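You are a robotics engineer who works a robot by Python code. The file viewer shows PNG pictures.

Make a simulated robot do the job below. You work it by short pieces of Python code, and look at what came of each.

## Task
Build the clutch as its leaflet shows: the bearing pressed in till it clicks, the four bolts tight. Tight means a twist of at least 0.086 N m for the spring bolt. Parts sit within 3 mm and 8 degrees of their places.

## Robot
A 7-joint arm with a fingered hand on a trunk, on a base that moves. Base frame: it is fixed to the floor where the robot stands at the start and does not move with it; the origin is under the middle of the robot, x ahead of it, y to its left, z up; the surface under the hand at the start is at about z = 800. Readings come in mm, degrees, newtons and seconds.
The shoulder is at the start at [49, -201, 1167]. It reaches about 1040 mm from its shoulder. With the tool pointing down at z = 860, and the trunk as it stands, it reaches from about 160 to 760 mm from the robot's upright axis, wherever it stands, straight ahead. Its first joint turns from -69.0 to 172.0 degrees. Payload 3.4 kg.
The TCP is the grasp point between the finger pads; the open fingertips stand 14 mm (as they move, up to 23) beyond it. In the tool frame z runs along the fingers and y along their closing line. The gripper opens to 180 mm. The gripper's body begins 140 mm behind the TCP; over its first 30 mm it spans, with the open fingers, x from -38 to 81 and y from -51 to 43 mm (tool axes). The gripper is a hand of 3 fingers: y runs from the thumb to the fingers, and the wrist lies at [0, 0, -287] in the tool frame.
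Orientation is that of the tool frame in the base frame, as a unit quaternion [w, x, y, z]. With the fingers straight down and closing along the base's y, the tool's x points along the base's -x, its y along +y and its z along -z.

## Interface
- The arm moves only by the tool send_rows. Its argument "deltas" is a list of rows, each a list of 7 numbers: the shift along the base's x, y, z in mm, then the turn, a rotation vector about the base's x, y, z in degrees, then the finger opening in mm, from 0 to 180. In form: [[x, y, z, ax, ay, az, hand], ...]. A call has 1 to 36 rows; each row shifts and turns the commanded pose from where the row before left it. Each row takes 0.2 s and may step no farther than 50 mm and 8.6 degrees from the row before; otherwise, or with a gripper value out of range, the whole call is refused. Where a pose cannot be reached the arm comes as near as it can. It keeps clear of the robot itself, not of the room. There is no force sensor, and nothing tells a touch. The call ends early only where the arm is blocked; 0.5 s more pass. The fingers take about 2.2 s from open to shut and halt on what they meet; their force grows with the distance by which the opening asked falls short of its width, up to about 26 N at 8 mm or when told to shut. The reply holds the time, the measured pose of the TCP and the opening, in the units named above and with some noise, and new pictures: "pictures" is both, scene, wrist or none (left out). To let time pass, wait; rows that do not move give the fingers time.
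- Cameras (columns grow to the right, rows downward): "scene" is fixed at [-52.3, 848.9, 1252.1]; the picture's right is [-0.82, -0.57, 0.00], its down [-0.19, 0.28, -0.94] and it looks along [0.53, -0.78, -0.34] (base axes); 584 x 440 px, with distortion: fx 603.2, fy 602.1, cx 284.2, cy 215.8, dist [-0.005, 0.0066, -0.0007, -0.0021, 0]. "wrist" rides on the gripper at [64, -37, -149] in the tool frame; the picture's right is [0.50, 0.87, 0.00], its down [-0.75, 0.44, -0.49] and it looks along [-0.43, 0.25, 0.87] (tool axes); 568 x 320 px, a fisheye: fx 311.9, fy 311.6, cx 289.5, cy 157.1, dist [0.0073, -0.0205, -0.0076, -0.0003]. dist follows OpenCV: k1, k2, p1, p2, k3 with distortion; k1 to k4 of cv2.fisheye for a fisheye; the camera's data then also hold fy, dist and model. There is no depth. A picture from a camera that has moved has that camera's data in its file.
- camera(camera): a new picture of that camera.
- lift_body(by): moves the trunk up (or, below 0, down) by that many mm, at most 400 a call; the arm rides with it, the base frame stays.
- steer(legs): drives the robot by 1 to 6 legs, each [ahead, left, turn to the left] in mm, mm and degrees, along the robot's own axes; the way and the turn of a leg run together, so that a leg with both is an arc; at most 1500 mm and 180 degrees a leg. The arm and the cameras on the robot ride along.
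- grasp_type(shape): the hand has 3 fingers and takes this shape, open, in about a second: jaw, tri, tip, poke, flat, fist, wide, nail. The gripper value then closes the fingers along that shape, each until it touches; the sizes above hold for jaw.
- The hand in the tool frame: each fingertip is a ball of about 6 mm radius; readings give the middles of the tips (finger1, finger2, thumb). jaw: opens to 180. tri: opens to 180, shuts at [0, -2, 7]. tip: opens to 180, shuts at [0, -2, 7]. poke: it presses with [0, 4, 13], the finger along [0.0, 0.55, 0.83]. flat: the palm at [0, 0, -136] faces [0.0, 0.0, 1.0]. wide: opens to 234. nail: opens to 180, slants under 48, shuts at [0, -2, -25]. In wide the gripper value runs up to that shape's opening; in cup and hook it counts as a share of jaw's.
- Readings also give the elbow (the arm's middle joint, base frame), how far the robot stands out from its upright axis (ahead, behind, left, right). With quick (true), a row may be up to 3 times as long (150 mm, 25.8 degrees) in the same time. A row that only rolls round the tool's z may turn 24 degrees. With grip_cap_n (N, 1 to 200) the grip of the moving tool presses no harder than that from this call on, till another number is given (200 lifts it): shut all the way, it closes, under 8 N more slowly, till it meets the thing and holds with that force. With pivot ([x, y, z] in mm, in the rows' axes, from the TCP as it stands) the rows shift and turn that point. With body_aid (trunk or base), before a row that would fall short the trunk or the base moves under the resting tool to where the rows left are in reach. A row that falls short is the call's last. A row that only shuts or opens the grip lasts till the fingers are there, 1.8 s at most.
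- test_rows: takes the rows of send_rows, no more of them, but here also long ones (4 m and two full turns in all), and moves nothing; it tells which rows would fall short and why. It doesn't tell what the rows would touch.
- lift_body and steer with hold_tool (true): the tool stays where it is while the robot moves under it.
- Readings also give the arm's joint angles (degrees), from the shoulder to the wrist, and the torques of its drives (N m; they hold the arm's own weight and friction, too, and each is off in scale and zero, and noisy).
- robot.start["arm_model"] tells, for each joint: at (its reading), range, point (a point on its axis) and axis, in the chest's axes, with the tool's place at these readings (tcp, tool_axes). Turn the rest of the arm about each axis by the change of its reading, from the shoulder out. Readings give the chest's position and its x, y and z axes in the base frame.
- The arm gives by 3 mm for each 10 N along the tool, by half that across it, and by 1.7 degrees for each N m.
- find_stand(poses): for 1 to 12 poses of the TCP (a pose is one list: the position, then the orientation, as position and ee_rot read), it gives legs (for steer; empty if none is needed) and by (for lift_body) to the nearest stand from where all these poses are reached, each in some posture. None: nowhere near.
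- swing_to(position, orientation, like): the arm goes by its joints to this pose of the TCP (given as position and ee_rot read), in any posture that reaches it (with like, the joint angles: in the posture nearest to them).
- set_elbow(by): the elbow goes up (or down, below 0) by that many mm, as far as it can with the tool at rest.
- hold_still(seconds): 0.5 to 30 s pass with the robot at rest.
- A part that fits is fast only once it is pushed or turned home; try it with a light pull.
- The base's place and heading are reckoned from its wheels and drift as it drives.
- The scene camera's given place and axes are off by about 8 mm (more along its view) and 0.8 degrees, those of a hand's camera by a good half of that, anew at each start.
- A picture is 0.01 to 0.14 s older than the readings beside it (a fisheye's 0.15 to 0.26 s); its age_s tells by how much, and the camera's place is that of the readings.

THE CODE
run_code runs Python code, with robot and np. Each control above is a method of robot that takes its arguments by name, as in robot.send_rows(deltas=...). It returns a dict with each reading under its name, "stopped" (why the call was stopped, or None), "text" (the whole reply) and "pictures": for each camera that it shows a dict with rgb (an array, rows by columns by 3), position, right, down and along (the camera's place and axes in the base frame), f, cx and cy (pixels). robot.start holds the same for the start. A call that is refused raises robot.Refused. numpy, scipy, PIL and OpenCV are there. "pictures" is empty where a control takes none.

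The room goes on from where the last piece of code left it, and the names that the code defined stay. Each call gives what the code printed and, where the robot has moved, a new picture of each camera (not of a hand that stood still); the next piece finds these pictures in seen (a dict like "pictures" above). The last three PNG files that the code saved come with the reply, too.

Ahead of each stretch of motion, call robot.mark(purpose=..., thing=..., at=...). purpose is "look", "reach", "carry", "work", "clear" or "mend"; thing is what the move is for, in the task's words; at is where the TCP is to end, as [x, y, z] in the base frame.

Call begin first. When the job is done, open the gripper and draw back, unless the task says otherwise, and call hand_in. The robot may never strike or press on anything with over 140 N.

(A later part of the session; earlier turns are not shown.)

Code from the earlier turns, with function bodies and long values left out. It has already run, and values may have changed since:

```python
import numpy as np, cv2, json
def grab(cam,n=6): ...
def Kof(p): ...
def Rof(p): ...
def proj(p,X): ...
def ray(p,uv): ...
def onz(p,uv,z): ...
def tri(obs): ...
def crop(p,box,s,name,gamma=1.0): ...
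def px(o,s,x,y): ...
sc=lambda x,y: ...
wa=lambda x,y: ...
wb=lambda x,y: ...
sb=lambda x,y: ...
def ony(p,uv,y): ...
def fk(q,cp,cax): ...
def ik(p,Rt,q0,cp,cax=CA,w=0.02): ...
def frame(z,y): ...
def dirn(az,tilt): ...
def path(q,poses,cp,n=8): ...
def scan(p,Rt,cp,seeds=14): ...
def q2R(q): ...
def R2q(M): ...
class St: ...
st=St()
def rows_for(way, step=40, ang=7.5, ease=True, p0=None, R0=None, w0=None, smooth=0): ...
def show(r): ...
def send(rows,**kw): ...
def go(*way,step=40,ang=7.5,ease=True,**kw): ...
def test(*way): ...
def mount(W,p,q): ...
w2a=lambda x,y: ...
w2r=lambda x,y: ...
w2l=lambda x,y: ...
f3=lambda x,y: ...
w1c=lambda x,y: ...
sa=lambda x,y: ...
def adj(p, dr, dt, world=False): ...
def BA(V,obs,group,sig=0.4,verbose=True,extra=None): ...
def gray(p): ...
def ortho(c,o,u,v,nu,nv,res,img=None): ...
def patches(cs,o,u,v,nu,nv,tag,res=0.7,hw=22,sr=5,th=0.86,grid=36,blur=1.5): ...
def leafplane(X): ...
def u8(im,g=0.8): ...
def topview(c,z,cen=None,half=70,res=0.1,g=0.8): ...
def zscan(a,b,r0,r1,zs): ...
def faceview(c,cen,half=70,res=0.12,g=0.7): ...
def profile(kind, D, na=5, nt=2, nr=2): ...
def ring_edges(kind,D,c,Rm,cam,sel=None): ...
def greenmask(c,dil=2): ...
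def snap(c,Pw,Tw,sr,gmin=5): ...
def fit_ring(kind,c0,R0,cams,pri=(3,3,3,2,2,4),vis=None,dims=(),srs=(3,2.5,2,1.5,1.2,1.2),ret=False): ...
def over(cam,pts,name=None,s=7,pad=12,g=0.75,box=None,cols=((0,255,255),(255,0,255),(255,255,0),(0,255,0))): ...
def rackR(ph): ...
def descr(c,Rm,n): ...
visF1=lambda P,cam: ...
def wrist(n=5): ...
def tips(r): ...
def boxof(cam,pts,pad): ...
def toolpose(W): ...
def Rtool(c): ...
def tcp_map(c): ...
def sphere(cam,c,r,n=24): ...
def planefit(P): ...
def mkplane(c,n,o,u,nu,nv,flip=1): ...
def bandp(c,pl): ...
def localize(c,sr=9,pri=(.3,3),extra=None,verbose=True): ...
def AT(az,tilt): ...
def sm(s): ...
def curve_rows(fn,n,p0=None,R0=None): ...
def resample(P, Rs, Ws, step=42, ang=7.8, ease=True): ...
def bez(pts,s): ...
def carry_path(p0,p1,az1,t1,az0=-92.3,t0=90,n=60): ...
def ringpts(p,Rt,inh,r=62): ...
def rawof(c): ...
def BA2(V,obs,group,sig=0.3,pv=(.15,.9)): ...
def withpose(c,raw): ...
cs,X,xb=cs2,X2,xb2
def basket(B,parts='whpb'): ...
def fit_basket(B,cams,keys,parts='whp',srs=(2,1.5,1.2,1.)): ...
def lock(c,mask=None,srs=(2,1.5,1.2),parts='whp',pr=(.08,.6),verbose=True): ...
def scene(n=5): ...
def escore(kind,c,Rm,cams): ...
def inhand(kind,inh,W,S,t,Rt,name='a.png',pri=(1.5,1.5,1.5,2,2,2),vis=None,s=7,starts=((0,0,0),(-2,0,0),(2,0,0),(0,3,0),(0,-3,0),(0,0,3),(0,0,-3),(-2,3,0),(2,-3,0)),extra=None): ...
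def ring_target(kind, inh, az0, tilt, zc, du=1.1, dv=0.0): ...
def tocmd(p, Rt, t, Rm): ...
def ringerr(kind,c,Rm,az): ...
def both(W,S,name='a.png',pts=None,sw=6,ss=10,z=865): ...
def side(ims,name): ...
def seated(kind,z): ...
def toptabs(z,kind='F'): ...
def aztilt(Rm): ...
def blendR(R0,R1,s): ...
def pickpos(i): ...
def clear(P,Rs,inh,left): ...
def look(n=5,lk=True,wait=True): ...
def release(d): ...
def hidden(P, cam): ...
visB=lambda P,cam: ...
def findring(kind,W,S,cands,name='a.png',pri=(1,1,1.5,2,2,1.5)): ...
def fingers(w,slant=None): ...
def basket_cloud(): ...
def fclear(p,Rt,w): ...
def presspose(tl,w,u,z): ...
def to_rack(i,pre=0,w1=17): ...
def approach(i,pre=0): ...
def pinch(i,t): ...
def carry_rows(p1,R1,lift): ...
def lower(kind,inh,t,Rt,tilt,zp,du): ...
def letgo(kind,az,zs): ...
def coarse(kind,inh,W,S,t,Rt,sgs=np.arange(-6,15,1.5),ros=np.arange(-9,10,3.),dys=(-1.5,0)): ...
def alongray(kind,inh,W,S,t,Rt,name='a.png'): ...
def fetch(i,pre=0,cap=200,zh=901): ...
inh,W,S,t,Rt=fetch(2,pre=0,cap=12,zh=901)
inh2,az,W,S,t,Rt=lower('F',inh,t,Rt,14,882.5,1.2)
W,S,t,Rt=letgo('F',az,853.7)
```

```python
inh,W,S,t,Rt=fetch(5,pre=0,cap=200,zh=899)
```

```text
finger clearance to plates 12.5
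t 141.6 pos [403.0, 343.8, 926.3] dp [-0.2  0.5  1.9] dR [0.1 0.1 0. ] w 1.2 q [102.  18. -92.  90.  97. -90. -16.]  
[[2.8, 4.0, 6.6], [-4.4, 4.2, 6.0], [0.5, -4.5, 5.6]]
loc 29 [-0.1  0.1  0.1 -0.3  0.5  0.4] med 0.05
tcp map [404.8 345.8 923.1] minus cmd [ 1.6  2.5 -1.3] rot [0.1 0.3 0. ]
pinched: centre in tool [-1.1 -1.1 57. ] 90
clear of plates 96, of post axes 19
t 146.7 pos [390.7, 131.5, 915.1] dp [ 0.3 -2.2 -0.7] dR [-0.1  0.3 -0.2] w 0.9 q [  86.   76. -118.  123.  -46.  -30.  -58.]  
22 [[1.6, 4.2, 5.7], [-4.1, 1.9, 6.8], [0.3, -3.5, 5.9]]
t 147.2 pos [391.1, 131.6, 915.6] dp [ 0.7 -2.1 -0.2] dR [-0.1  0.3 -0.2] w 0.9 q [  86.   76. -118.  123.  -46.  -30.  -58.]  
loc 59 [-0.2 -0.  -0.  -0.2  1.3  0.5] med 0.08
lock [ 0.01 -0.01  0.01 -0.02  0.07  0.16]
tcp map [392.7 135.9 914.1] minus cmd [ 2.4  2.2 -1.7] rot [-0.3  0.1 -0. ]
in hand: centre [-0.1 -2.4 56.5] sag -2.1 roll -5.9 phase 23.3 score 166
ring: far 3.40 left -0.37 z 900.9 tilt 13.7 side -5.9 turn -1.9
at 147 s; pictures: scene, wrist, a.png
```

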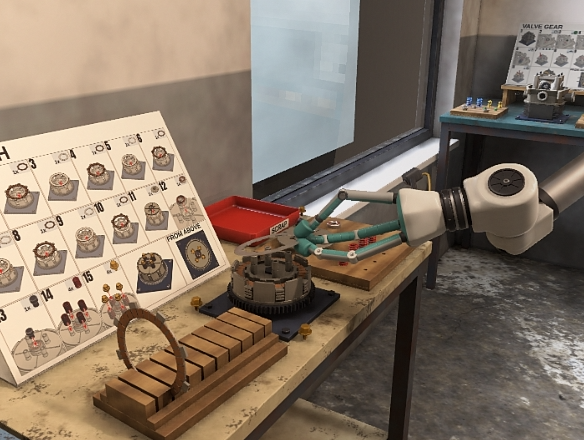

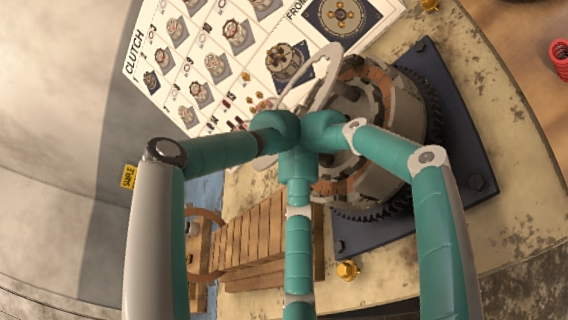

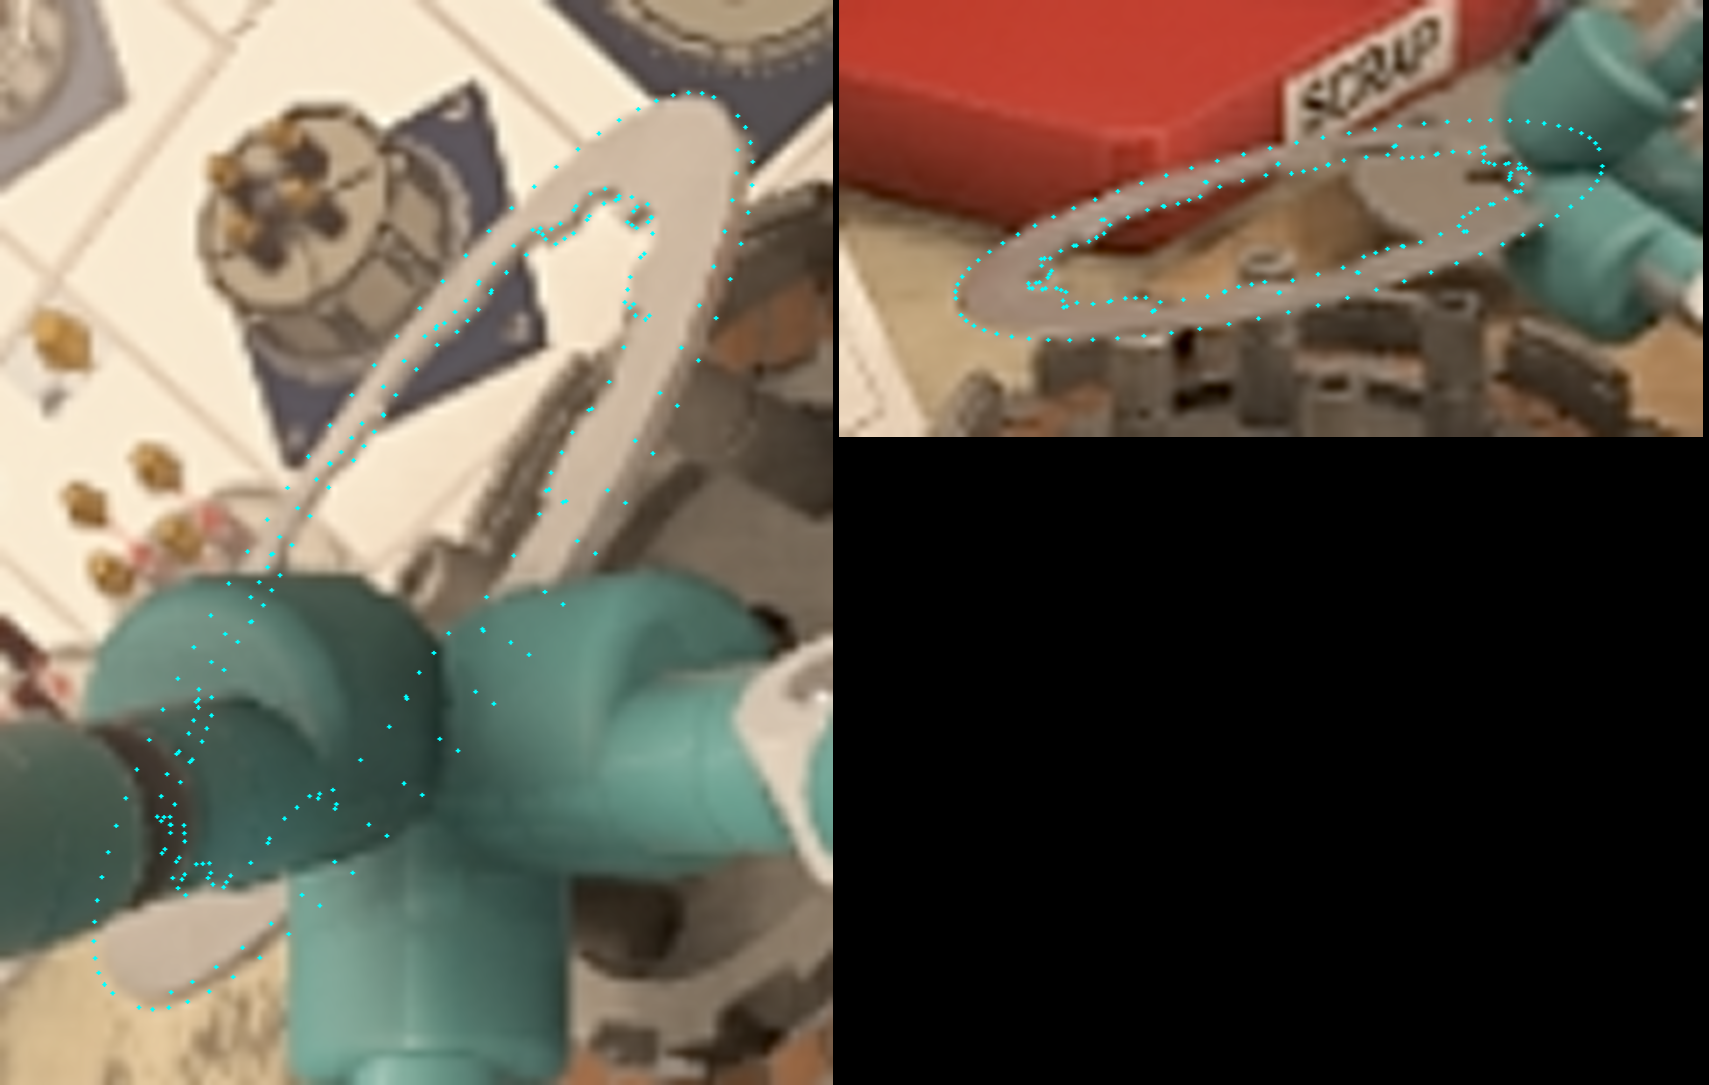

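```python
inh,c,Rm=inhand('S',inh,W,S,t,Rt,name=None)
inh2,az,W,S,t,Rt=lower('S',inh,t,Rt,14.3,880.5,1.0)
```

```text
in hand: centre [-0.  -2.4 56.6] sag -2.1 roll -5.9 phase 23.3 score 168
t 148.5 pos [387.8, 131.6, 886.0] dp [-0.8 -0.5  2. ] dR [-0.2  0.3 -0.1] w 0.9 q [  82.   75. -118.  119.  -53.  -30.  -57.]  
[[1.6, 4.2, 5.7], [-4.1, 1.9, 6.8], [0.3, -3.5, 5.9]]
t 149.0 pos [387.9, 131.6, 886.0] dp [-0.7 -0.5  2. ] dR [-0.2  0.3 -0.1] w 0.9 q [  82.   75. -118.  119.  -53.  -30.  -57.]  
loc 48 [-0.2 -0.1 -0.  -0.   0.7  0.7] med 0.07
lock [ 0.01 -0.01 -0.    0.03  0.05 -0.15]
tcp map [390.6 134.9 882. ] minus cmd [ 2.   2.8 -2. ] rot [-0.3  0.3 -0.1]
in hand: centre [-0.5 -2.9 56.1] sag -2.3 roll -6.0 phase 22.9 score 144
ring: far 0.59 left 1.17 z 868.7 tilt 14.2 side -0.2 turn 0.4
ring: far 0.91 left 0.70 z 868.2 tilt 14.4 side -0.0 turn -0.1
at 149 s; pictures: scene, wrist, a.png
```

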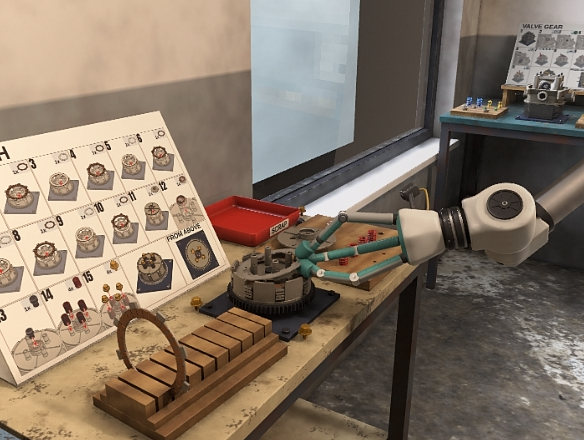

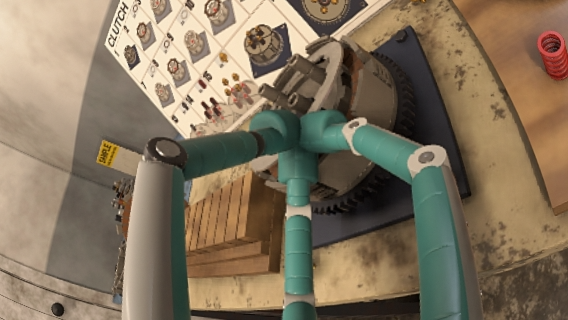

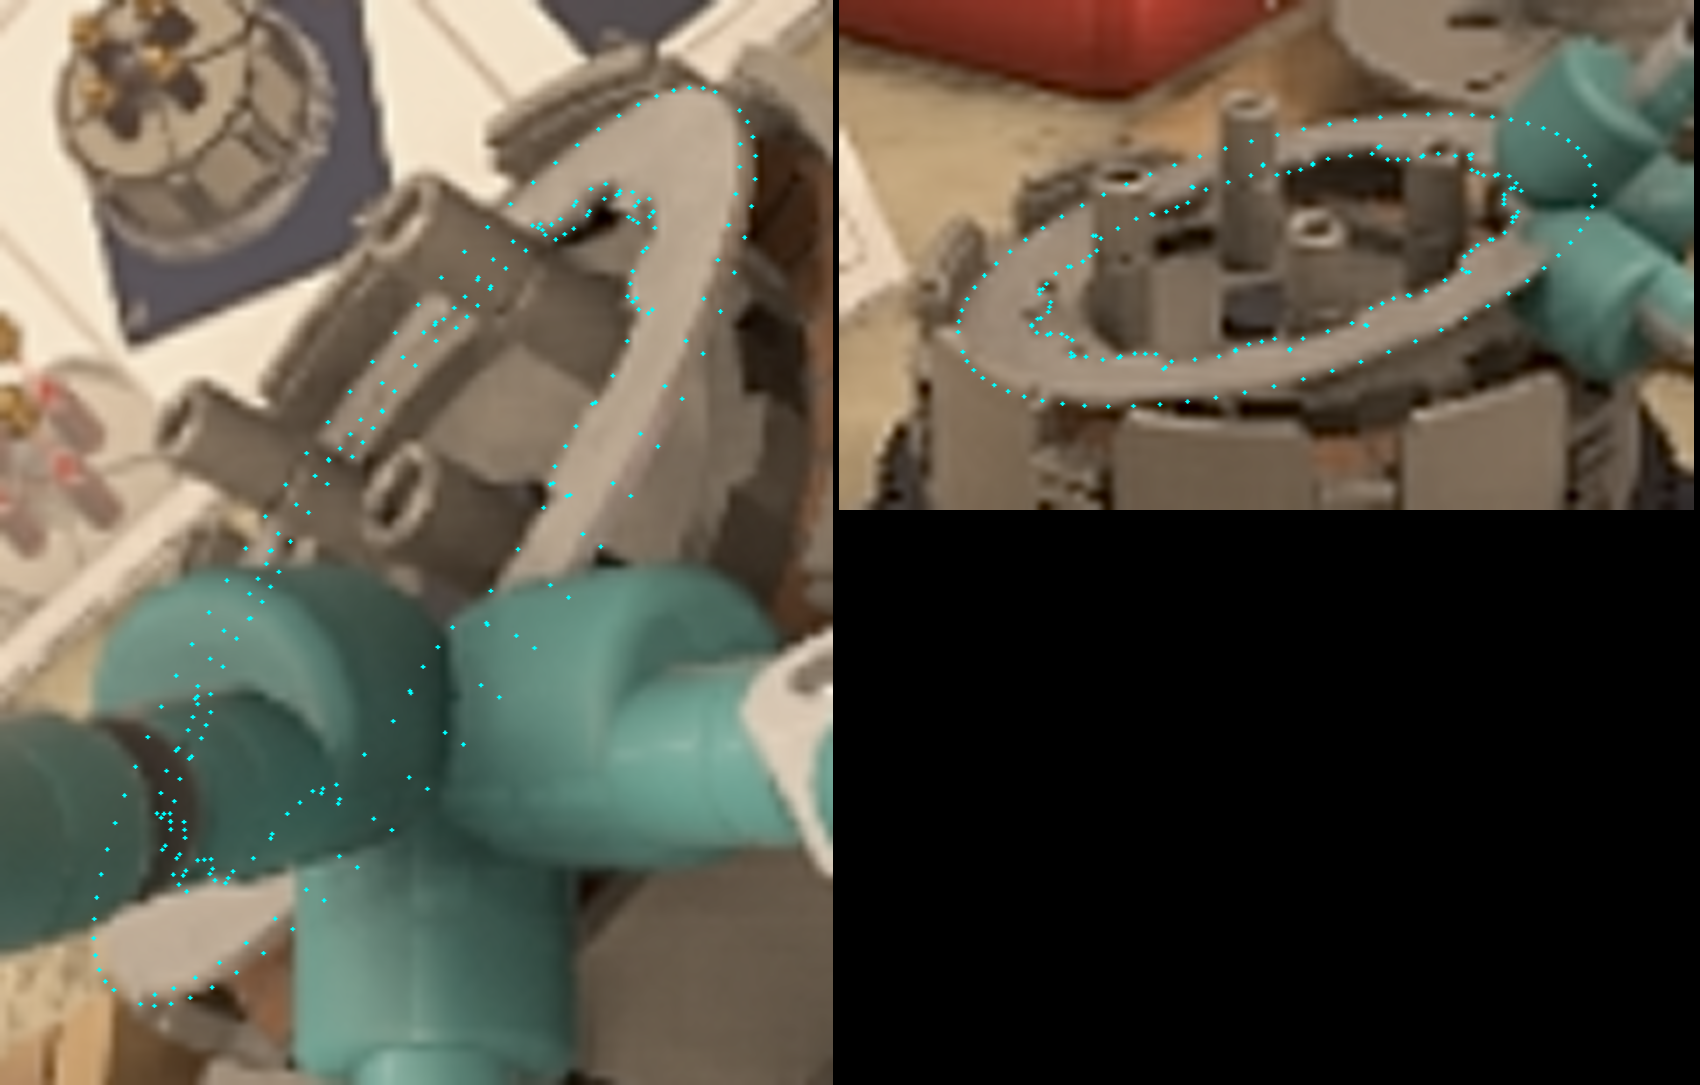

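```python
W,S,t,Rt=letgo('S',az,855.6)
```

```text
t 151.4 pos [375.5, 125.1, 885.0] dp [-0.4 -1.1  1. ] dR [-0.1  0.3 -0.2] w 10.4 q [  82.   77. -118.  120.  -55.  -29.  -56.]  
[[10.1, 5.8, 6.7], [-10.0, 6.3, 7.3], [0.1, -11.5, 6.7]]
t 151.9 pos [375.4, 124.9, 884.9] dp [-0.5 -1.3  0.9] dR [-0.1  0.3 -0.2] w 11.3 q [  82.   77. -118.  120.  -55.  -29.  -56.]  
loc 47 [-0.3  0.  -0.  -0.1  2.1  1.2] med 0.06
lock [-0.   -0.   -0.01  0.18 -0.18 -0.14]
tcp map [377.3 128.3 882.4] minus cmd [ 1.4  2.2 -1.6] rot [-0.3  0.3 -0.2]
ring: far 0.31 left -0.36 z 854.9 tilt 0.2 side -0.1 turn 1.7
score 105
at 152 s; pictures: scene, wrist, a.png
```

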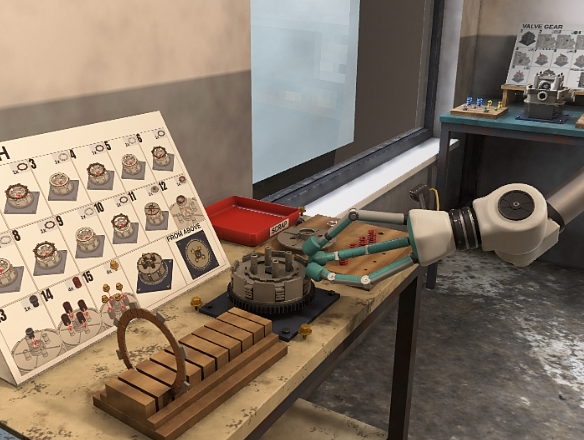

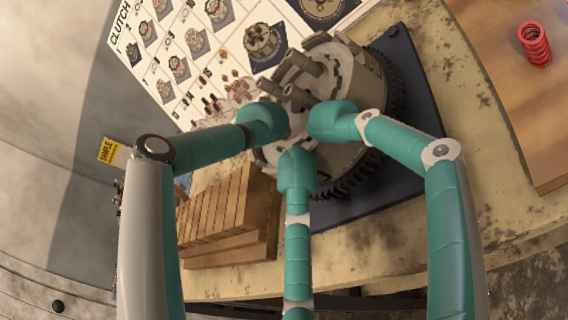

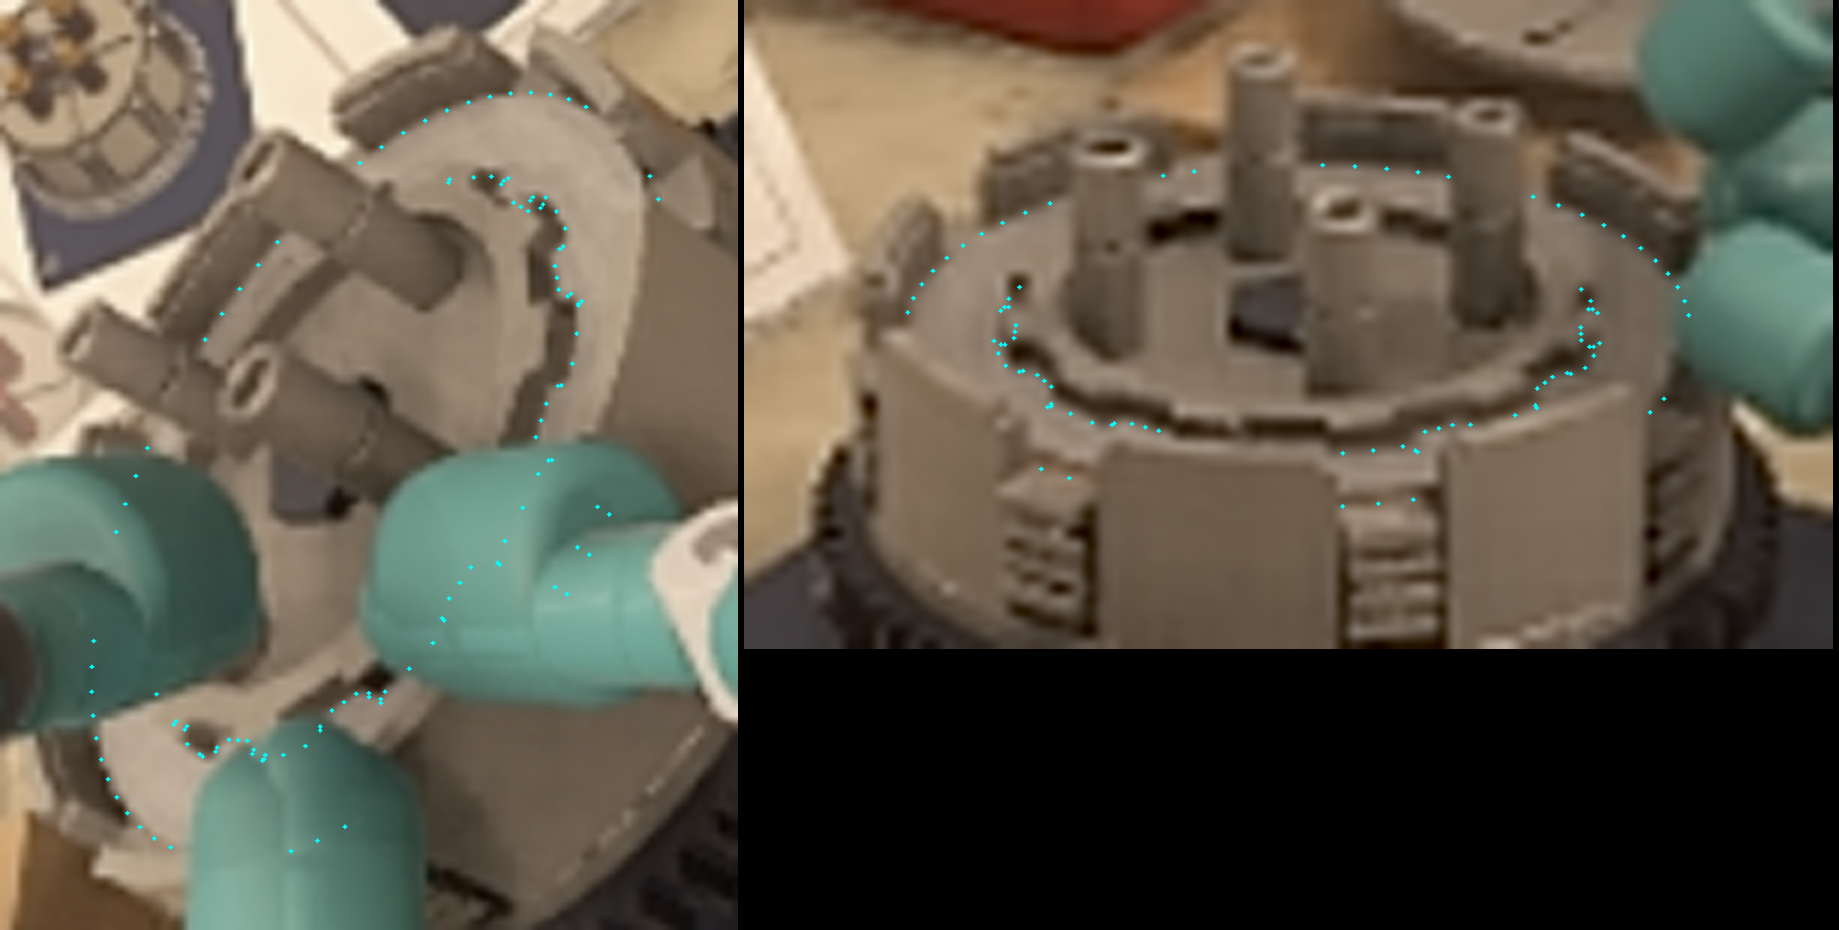

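```python
inh,W,S,t,Rt=fetch(1,pre=0,cap=12,zh=901)
```

```text
finger clearance to plates 7.1
t 158.3 pos [405.9, 439.5, 931.9] dp [-1.   0.2  2.1] dR [ 0.   0.1 -0.1] w 0.0 q [101.   4. -89.  77.  95. -92. -15.]  
[[3.2, 4.1, 6.6], [-1.9, 4.5, 6.1], [0.1, -5.5, 6.9]]
loc 50 [ 0.1  0.  -0.   1.7  0.7 -0.4] med 0.06
tcp map [408.2 441.9 928.4] minus cmd [ 1.3  2.6 -1.4] rot [ 0.1  0.2 -0. ]
pinched: centre in tool [-0.  -1.2 56.7] 148
clear of plates 99, of post axes 23
t 163.6 pos [388.6, 131.7, 913.3] dp [-0.7 -1.6  1.1] dR [ 0.2  0.6 -0.3] w 0.0 q [  83.   75. -119.  119.  -60.  -35.  -45.]  
23 [[4.1, 1.9, 6.0], [-1.8, 3.4, 5.6], [0.2, -8.3, 6.3]]
t 164.1 pos [389.4, 131.5, 914.8] dp [ 0.1 -1.8  2.6] dR [ 0.2  0.4 -0.3] w 0.0 q [  83.   75. -119.  119.  -60.  -35.  -45.]  
loc 48 [-0.2 -0.   0.1 -0.2  1.8  0.1] med 0.07
lock [ 0.01  0.01  0.   -0.03  0.09  0.16]
tcp map [391.7 135.9 910.6] minus cmd [ 2.4  2.6 -1.7] rot [ 0.   0.3 -0.2]
in hand: centre [ 0.4  0.6 55.7] sag 4.5 roll 3.7 phase 23.7 score 172
ring: far 2.16 left -0.56 z 900.4 tilt 14.5 side 3.3 turn -1.2
at 164 s; pictures: scene, wrist, a.png
```

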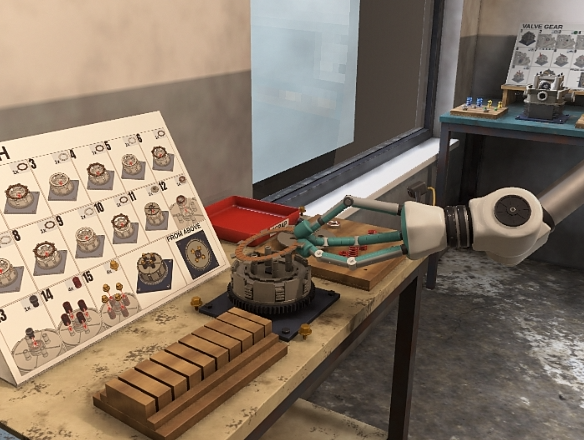

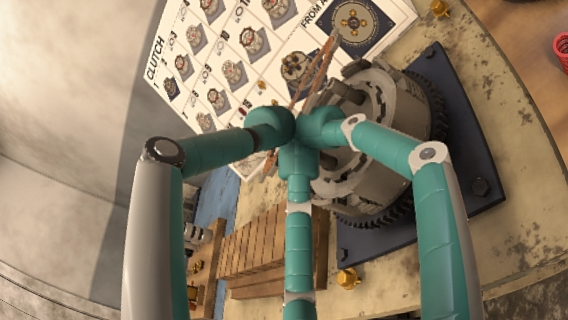

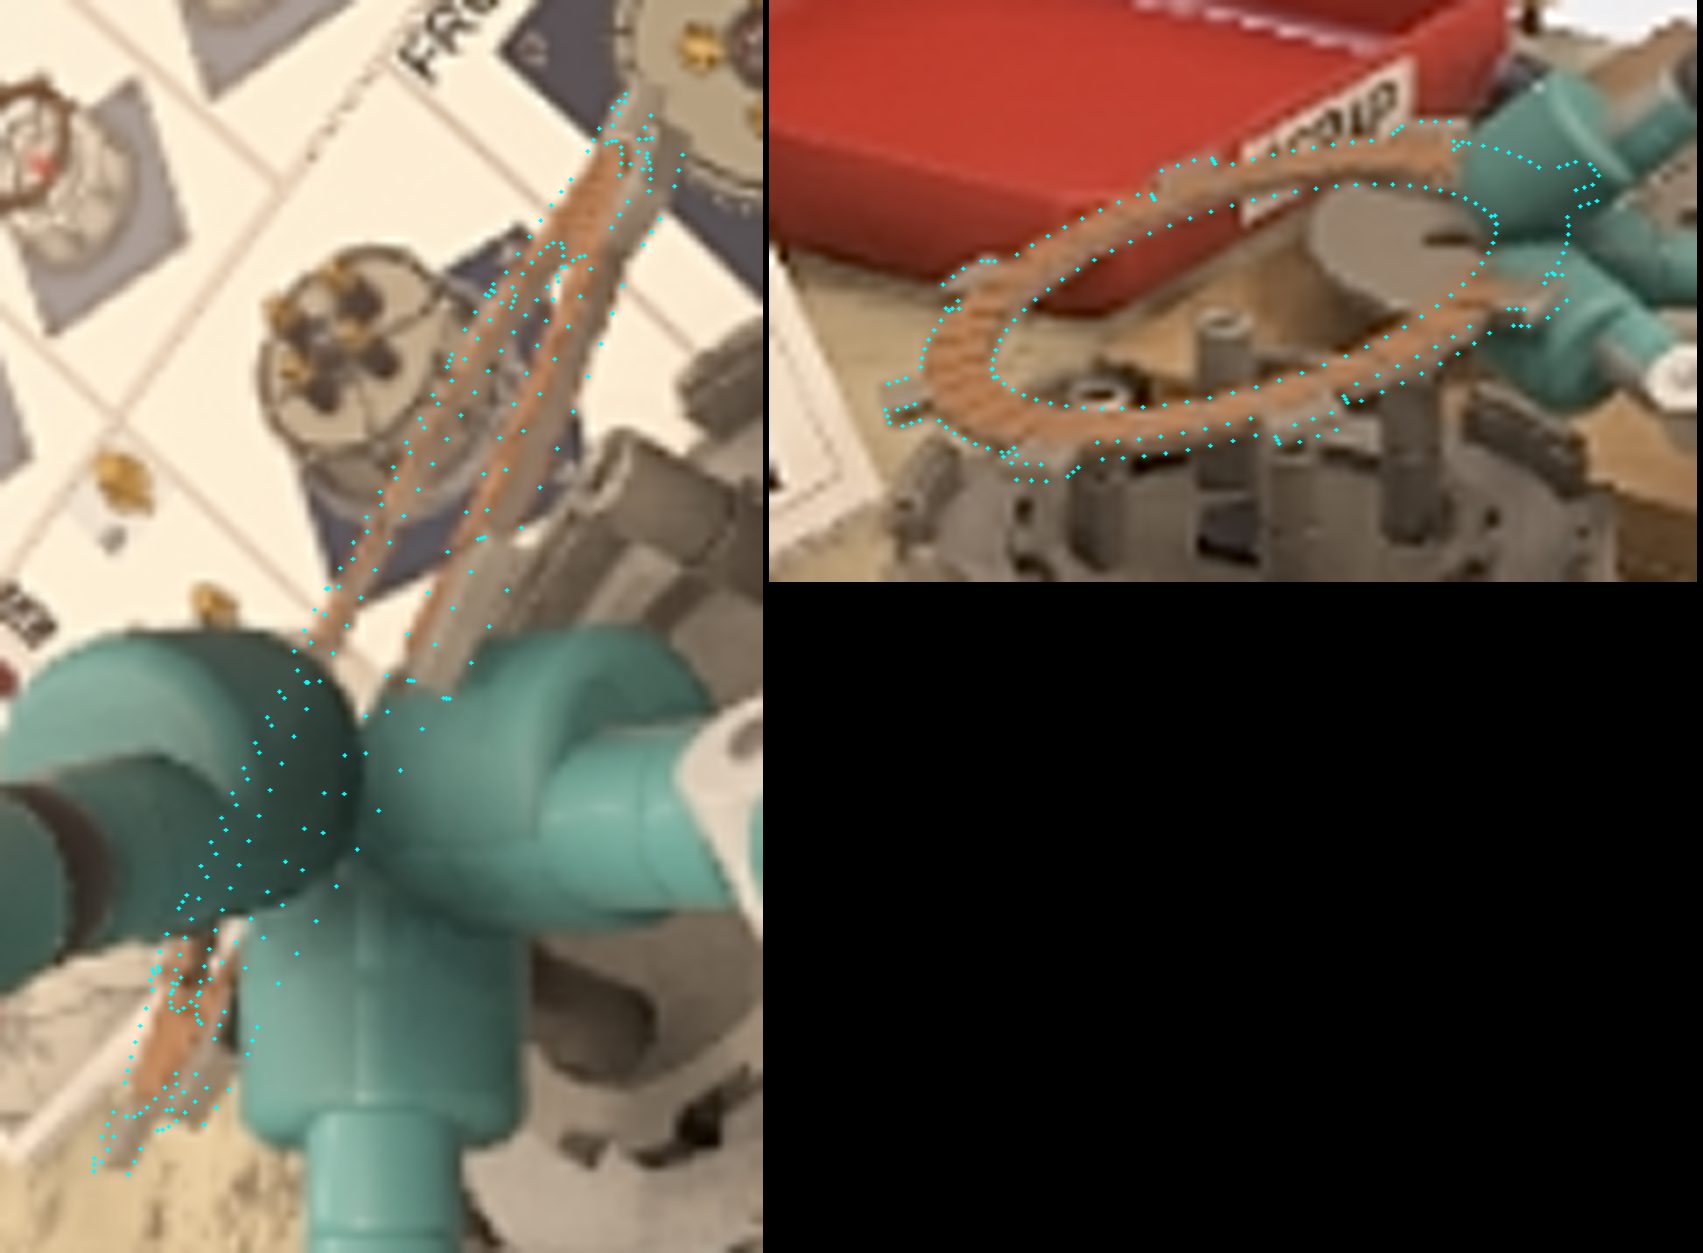

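```python
inh_b,c,Rm=alongray('F',inh,W,S,t,Rt); ringerr('F',c,Rm,24)
```

```text
in hand: centre [ 1.5  0.9 56.1] sag 4.9 roll 3.9 phase 24.8 score 202
ring: far 2.52 left -1.66 z 900.0 tilt 14.8 side 3.6 turn -2.2
at 164 s; pictures: a.png
```

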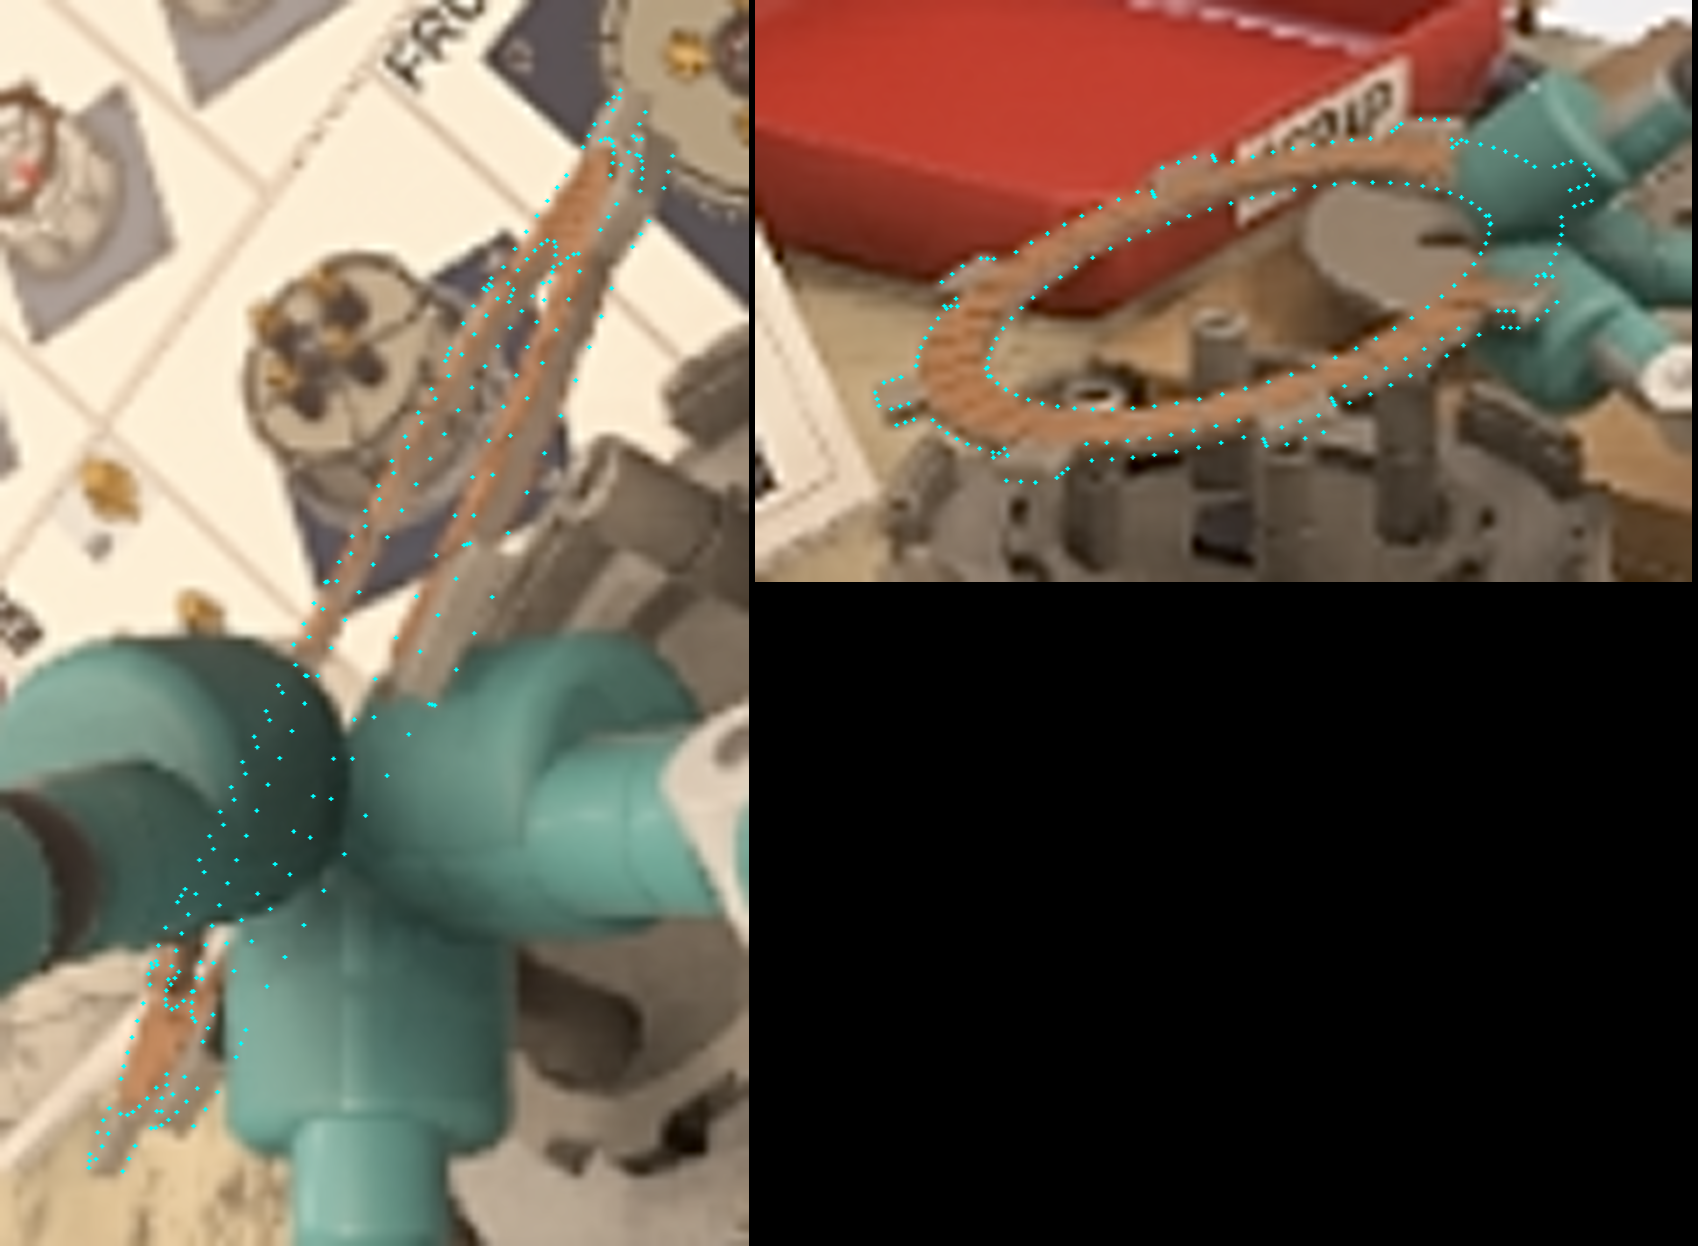

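```python
inh=inh_b
inh2,az,W,S,t,Rt=lower('F',inh,t,Rt,13,882.0,0.8)
```

```text
t 165.5 pos [388.4, 131.3, 883.9] dp [ 0.7 -0.5  2.1] dR [-0.   0.4 -0.3] w 0.0 q [  79.   74. -117.  114.  -73.  -35.  -30.]  
[[4.1, 1.9, 6.0], [-1.8, 3.4, 5.6], [0.2, -8.3, 6.3]]
t 166.0 pos [388.5, 131.4, 883.4] dp [ 0.8 -0.4  1.6] dR [-0.   0.4 -0.3] w 0.0 q [  79.   74. -117.  114.  -73.  -35.  -30.]  
loc 48 [-0.3  0.1 -0.1  0.4  0.6  1.8] med 0.10
lock [-0.03 -0.   -0.01  0.15  0.04 -0.4 ]
tcp map [389.7 134.3 880.7] minus cmd [ 2.   2.5 -1.1] rot [-0.2  0.5 -0.4]
in hand: centre [ 1.7  0.8 55.9] sag 4.7 roll 4.0 phase 25.1 score 163
ring: far 0.18 left -0.28 z 871.7 tilt 13.1 side 0.2 turn -0.5
ring: far 0.38 left -0.08 z 871.6 tilt 13.2 side 0.1 turn -0.2
at 166 s; pictures: scene, wrist, a.png
```

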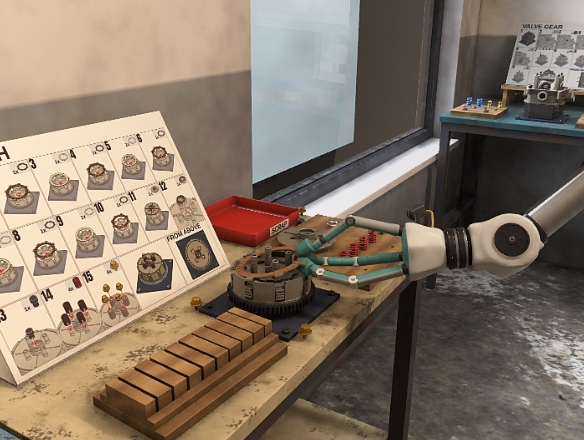

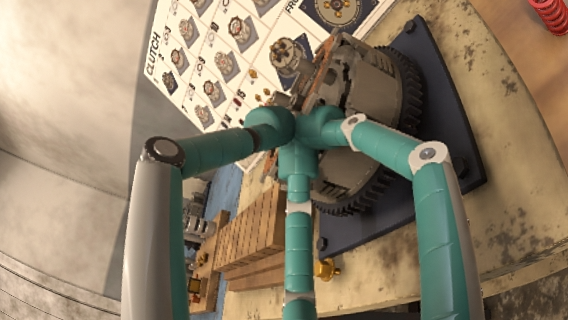

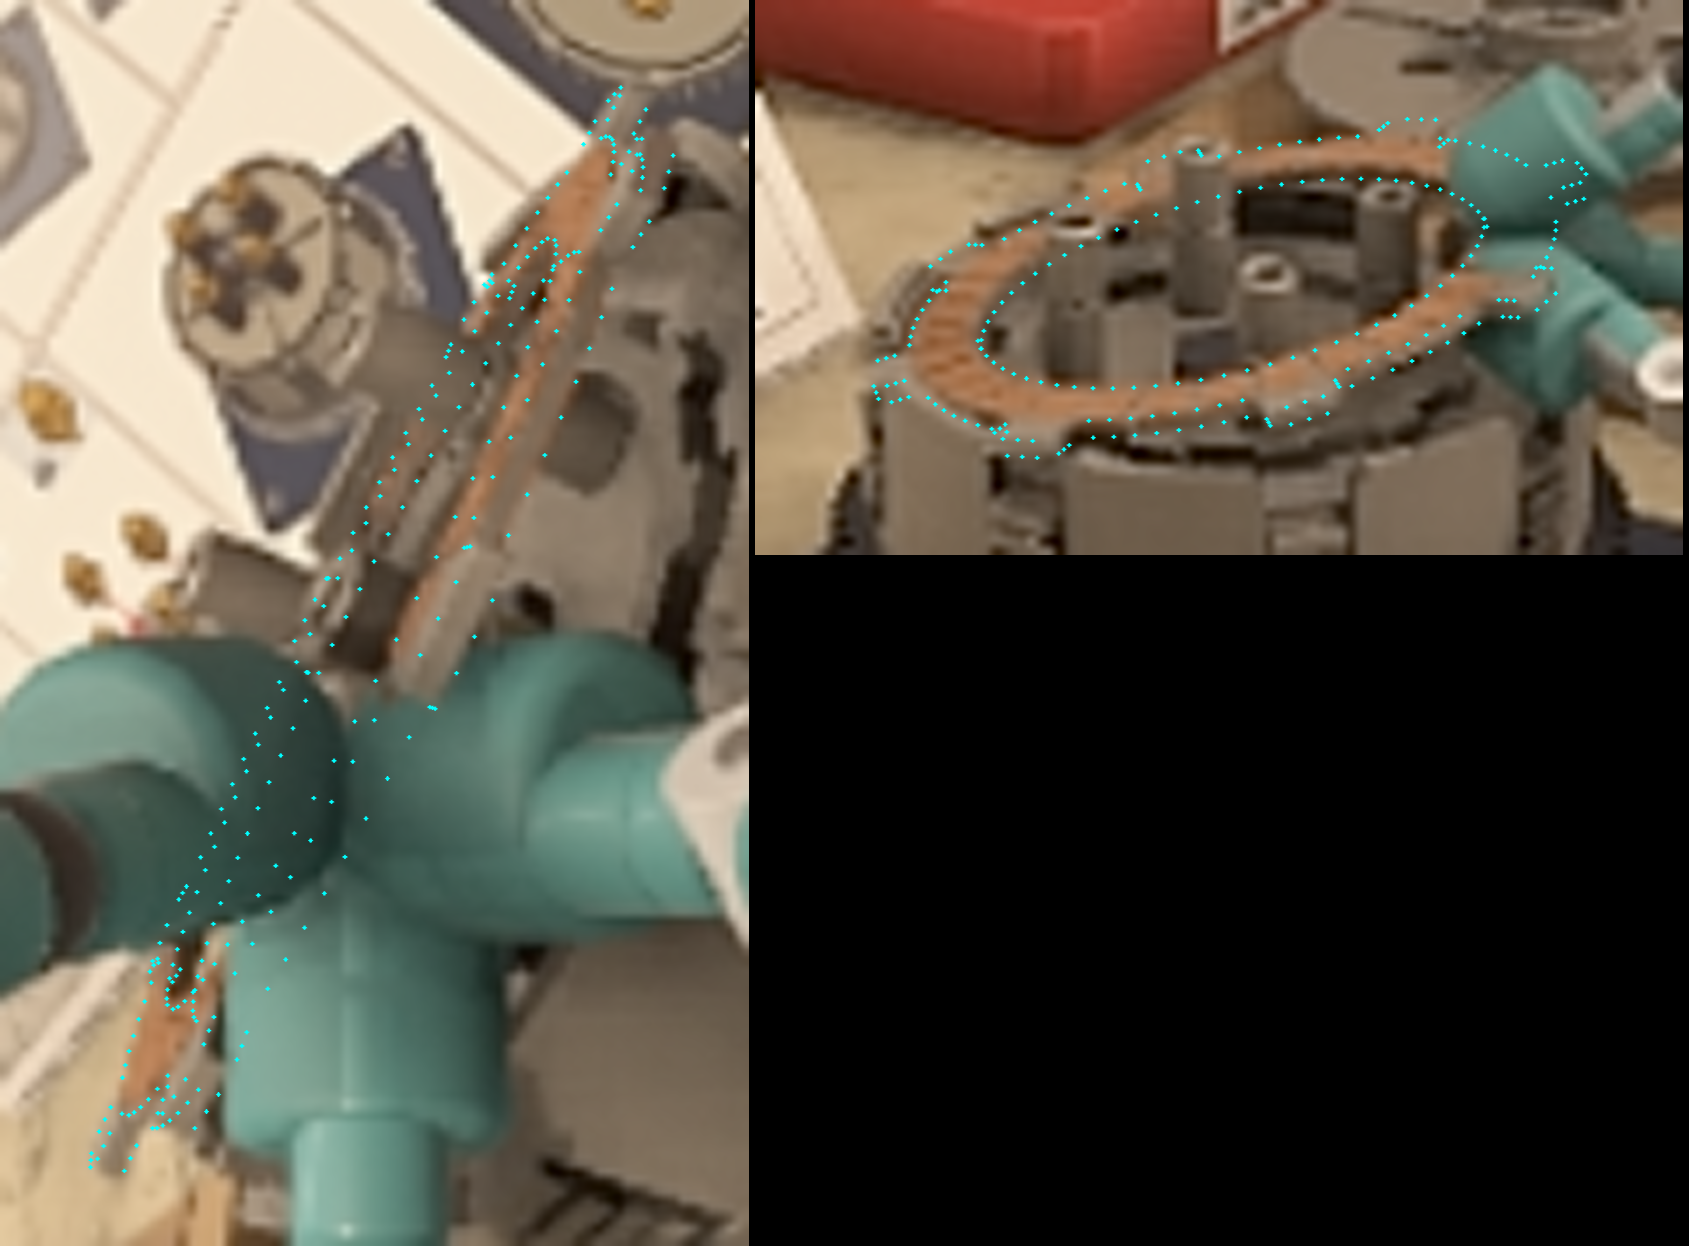

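```python
d=dirn(az,0)
send([[*(1.0*d+[0,0,-.4]),0,0,0,0]])
W,S,t,Rt=letgo('F',az,857.8)
```

```text
t 166.7 pos [389.4, 130.4, 882.4] dp [ 0.8 -1.9  1. ] dR [-0.   0.4 -0.3] w 0.0 q [  79.   73. -117.  113.  -73.  -35.  -30.]  
t 169.1 pos [375.5, 123.9, 883.4] dp [-0.6 -2.1  2. ] dR [-0.   0.4 -0.3] w 12.8 q [  78.   75. -117.  115.  -74.  -35.  -29.]  
[[10.0, 6.0, 6.6], [-10.0, 5.9, 7.4], [0.4, -11.8, 6.4]]
t 169.6 pos [375.5, 124.0, 883.4] dp [-0.6 -2.   2. ] dR [-0.   0.4 -0.3] w 12.5 q [  78.   75. -117.  115.  -74.  -35.  -29.]  
loc 45 [-0.3  0.2 -0.1 -1.2  1.2  2.7] med 0.08
lock [-0.   -0.02 -0.01  0.21  0.08 -0.55]
tcp map [378.  128.4 880.4] minus cmd [ 2.   2.4 -1. ] rot [-0.2  0.4 -0.4]
ring: far 0.69 left -0.01 z 857.2 tilt -0.2 side 0.1 turn 0.2
score 122
at 170 s; pictures: scene, wrist, a.png
```

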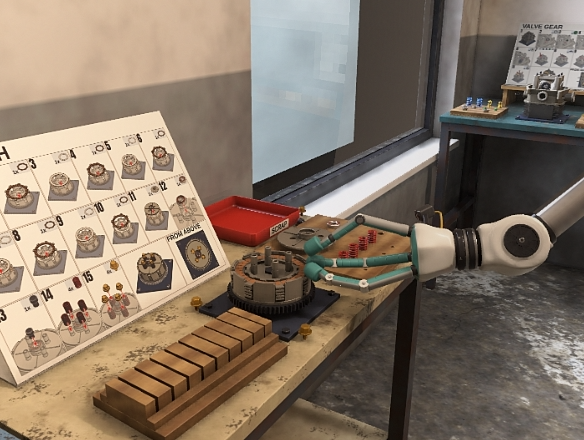

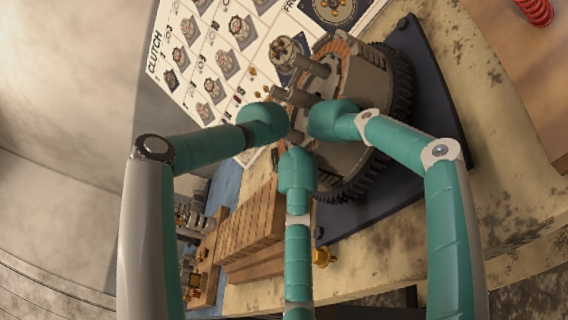

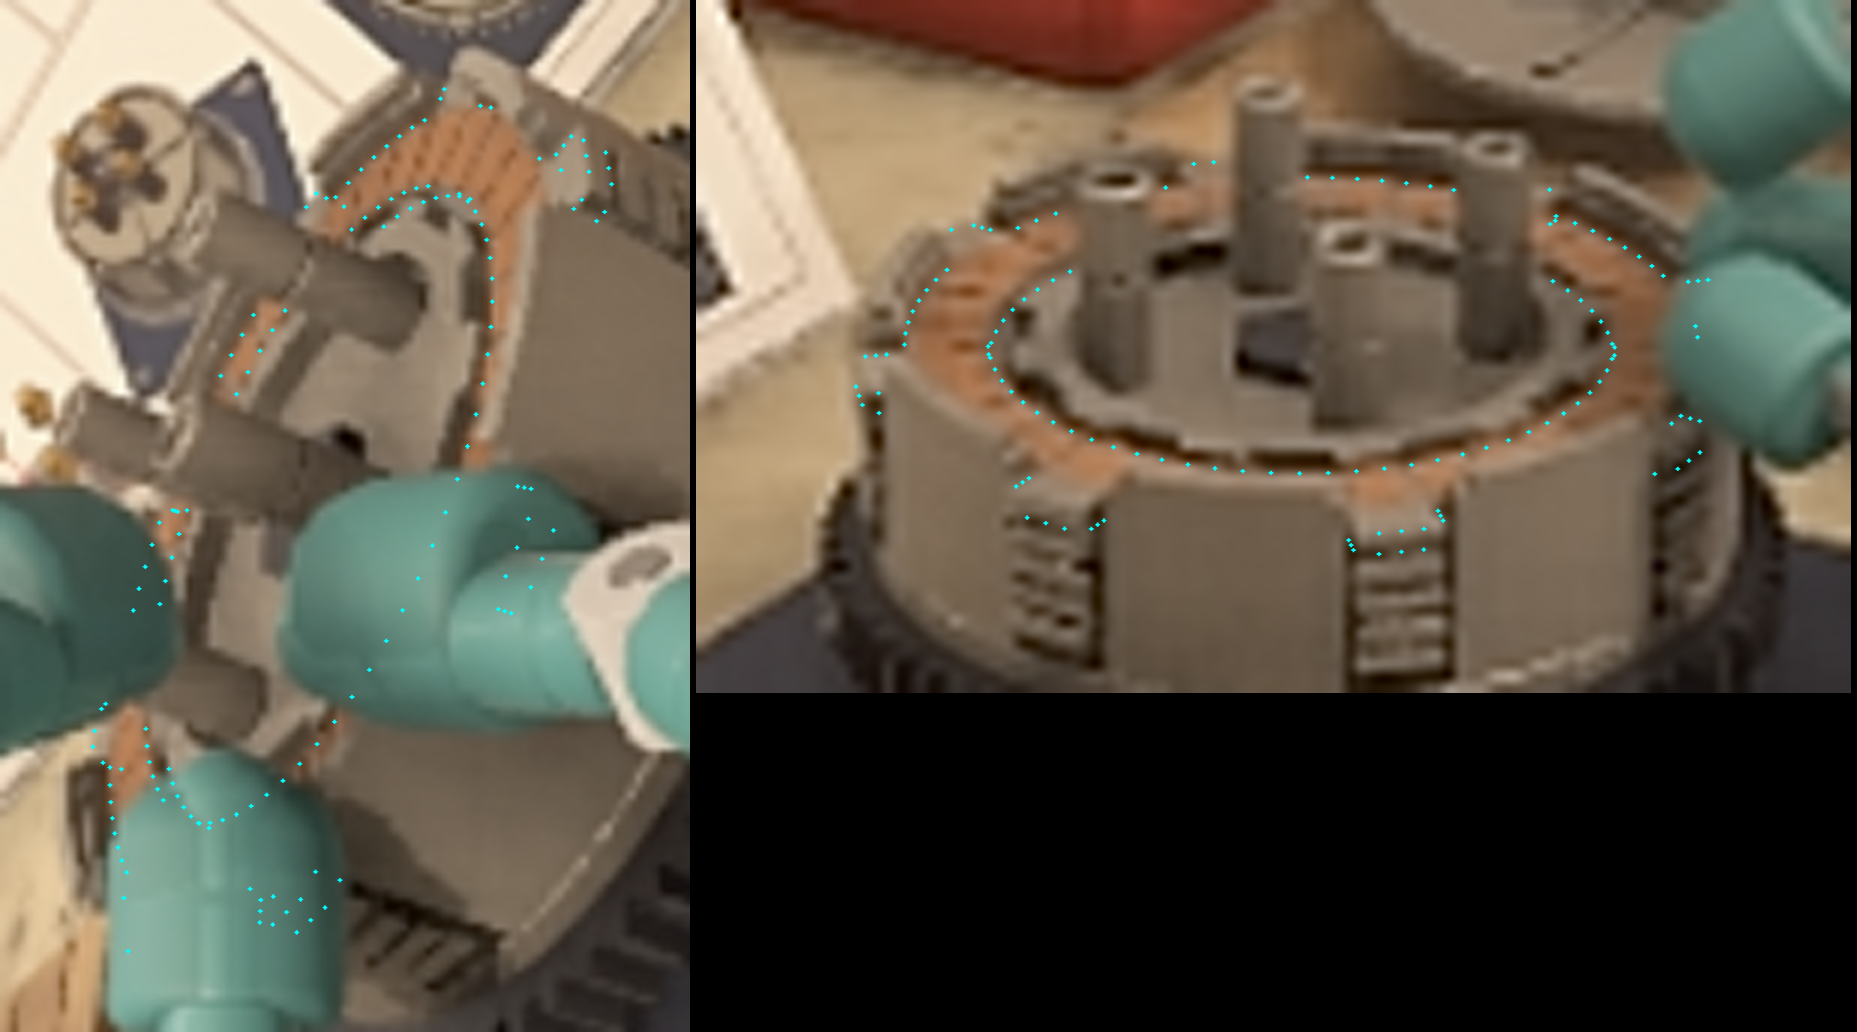

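```python
print(st.last['text'])
from PIL import Image
Image.fromarray(cv2.resize(cs['W0']['rgb'].astype(np.uint8),None,fx=3.4,fy=3.4,interpolation=cv2.INTER_CUBIC)).save('a.png')
print(cs['W0']['position'])
```

```text
clock: 169.6
position: [375.5, 124.0, 883.4]
ee_rot: [-0.568, 0.628, -0.421, 0.326]
width: 12.5
shape: jaw
fingertips: [[11.3, 5.5, 7.2], [-10.0, 5.9, 7.4], [0.4, -11.8, 6.4]]
joint angles: [78.5, 75.3, -117.0, 114.6, -74.4, -35.0, -29.0]
joint torques: [4.72, 3.97, 9.66, 8.23, 0.37, -0.61, -0.07]
elbow: [-64.7, -239.9, 1113.1]
trunk travel left (down, up): [-275.0, 267.0]
robot x, y, heading: [-227.5, 328.7, -0.2]
stands out: [625.0, 291.0, 264.0, 649.0]
chest position: [-195.2, 320.7, 1166.0]
chest axes: [[0.9949, -0.0041, -0.1011], [0.0047, 1.0, 0.0055], [0.1011, -0.0059, 0.9949]]
[ 402.7  -56.5 1271.9]
at 170 s; pictures: a.png
```

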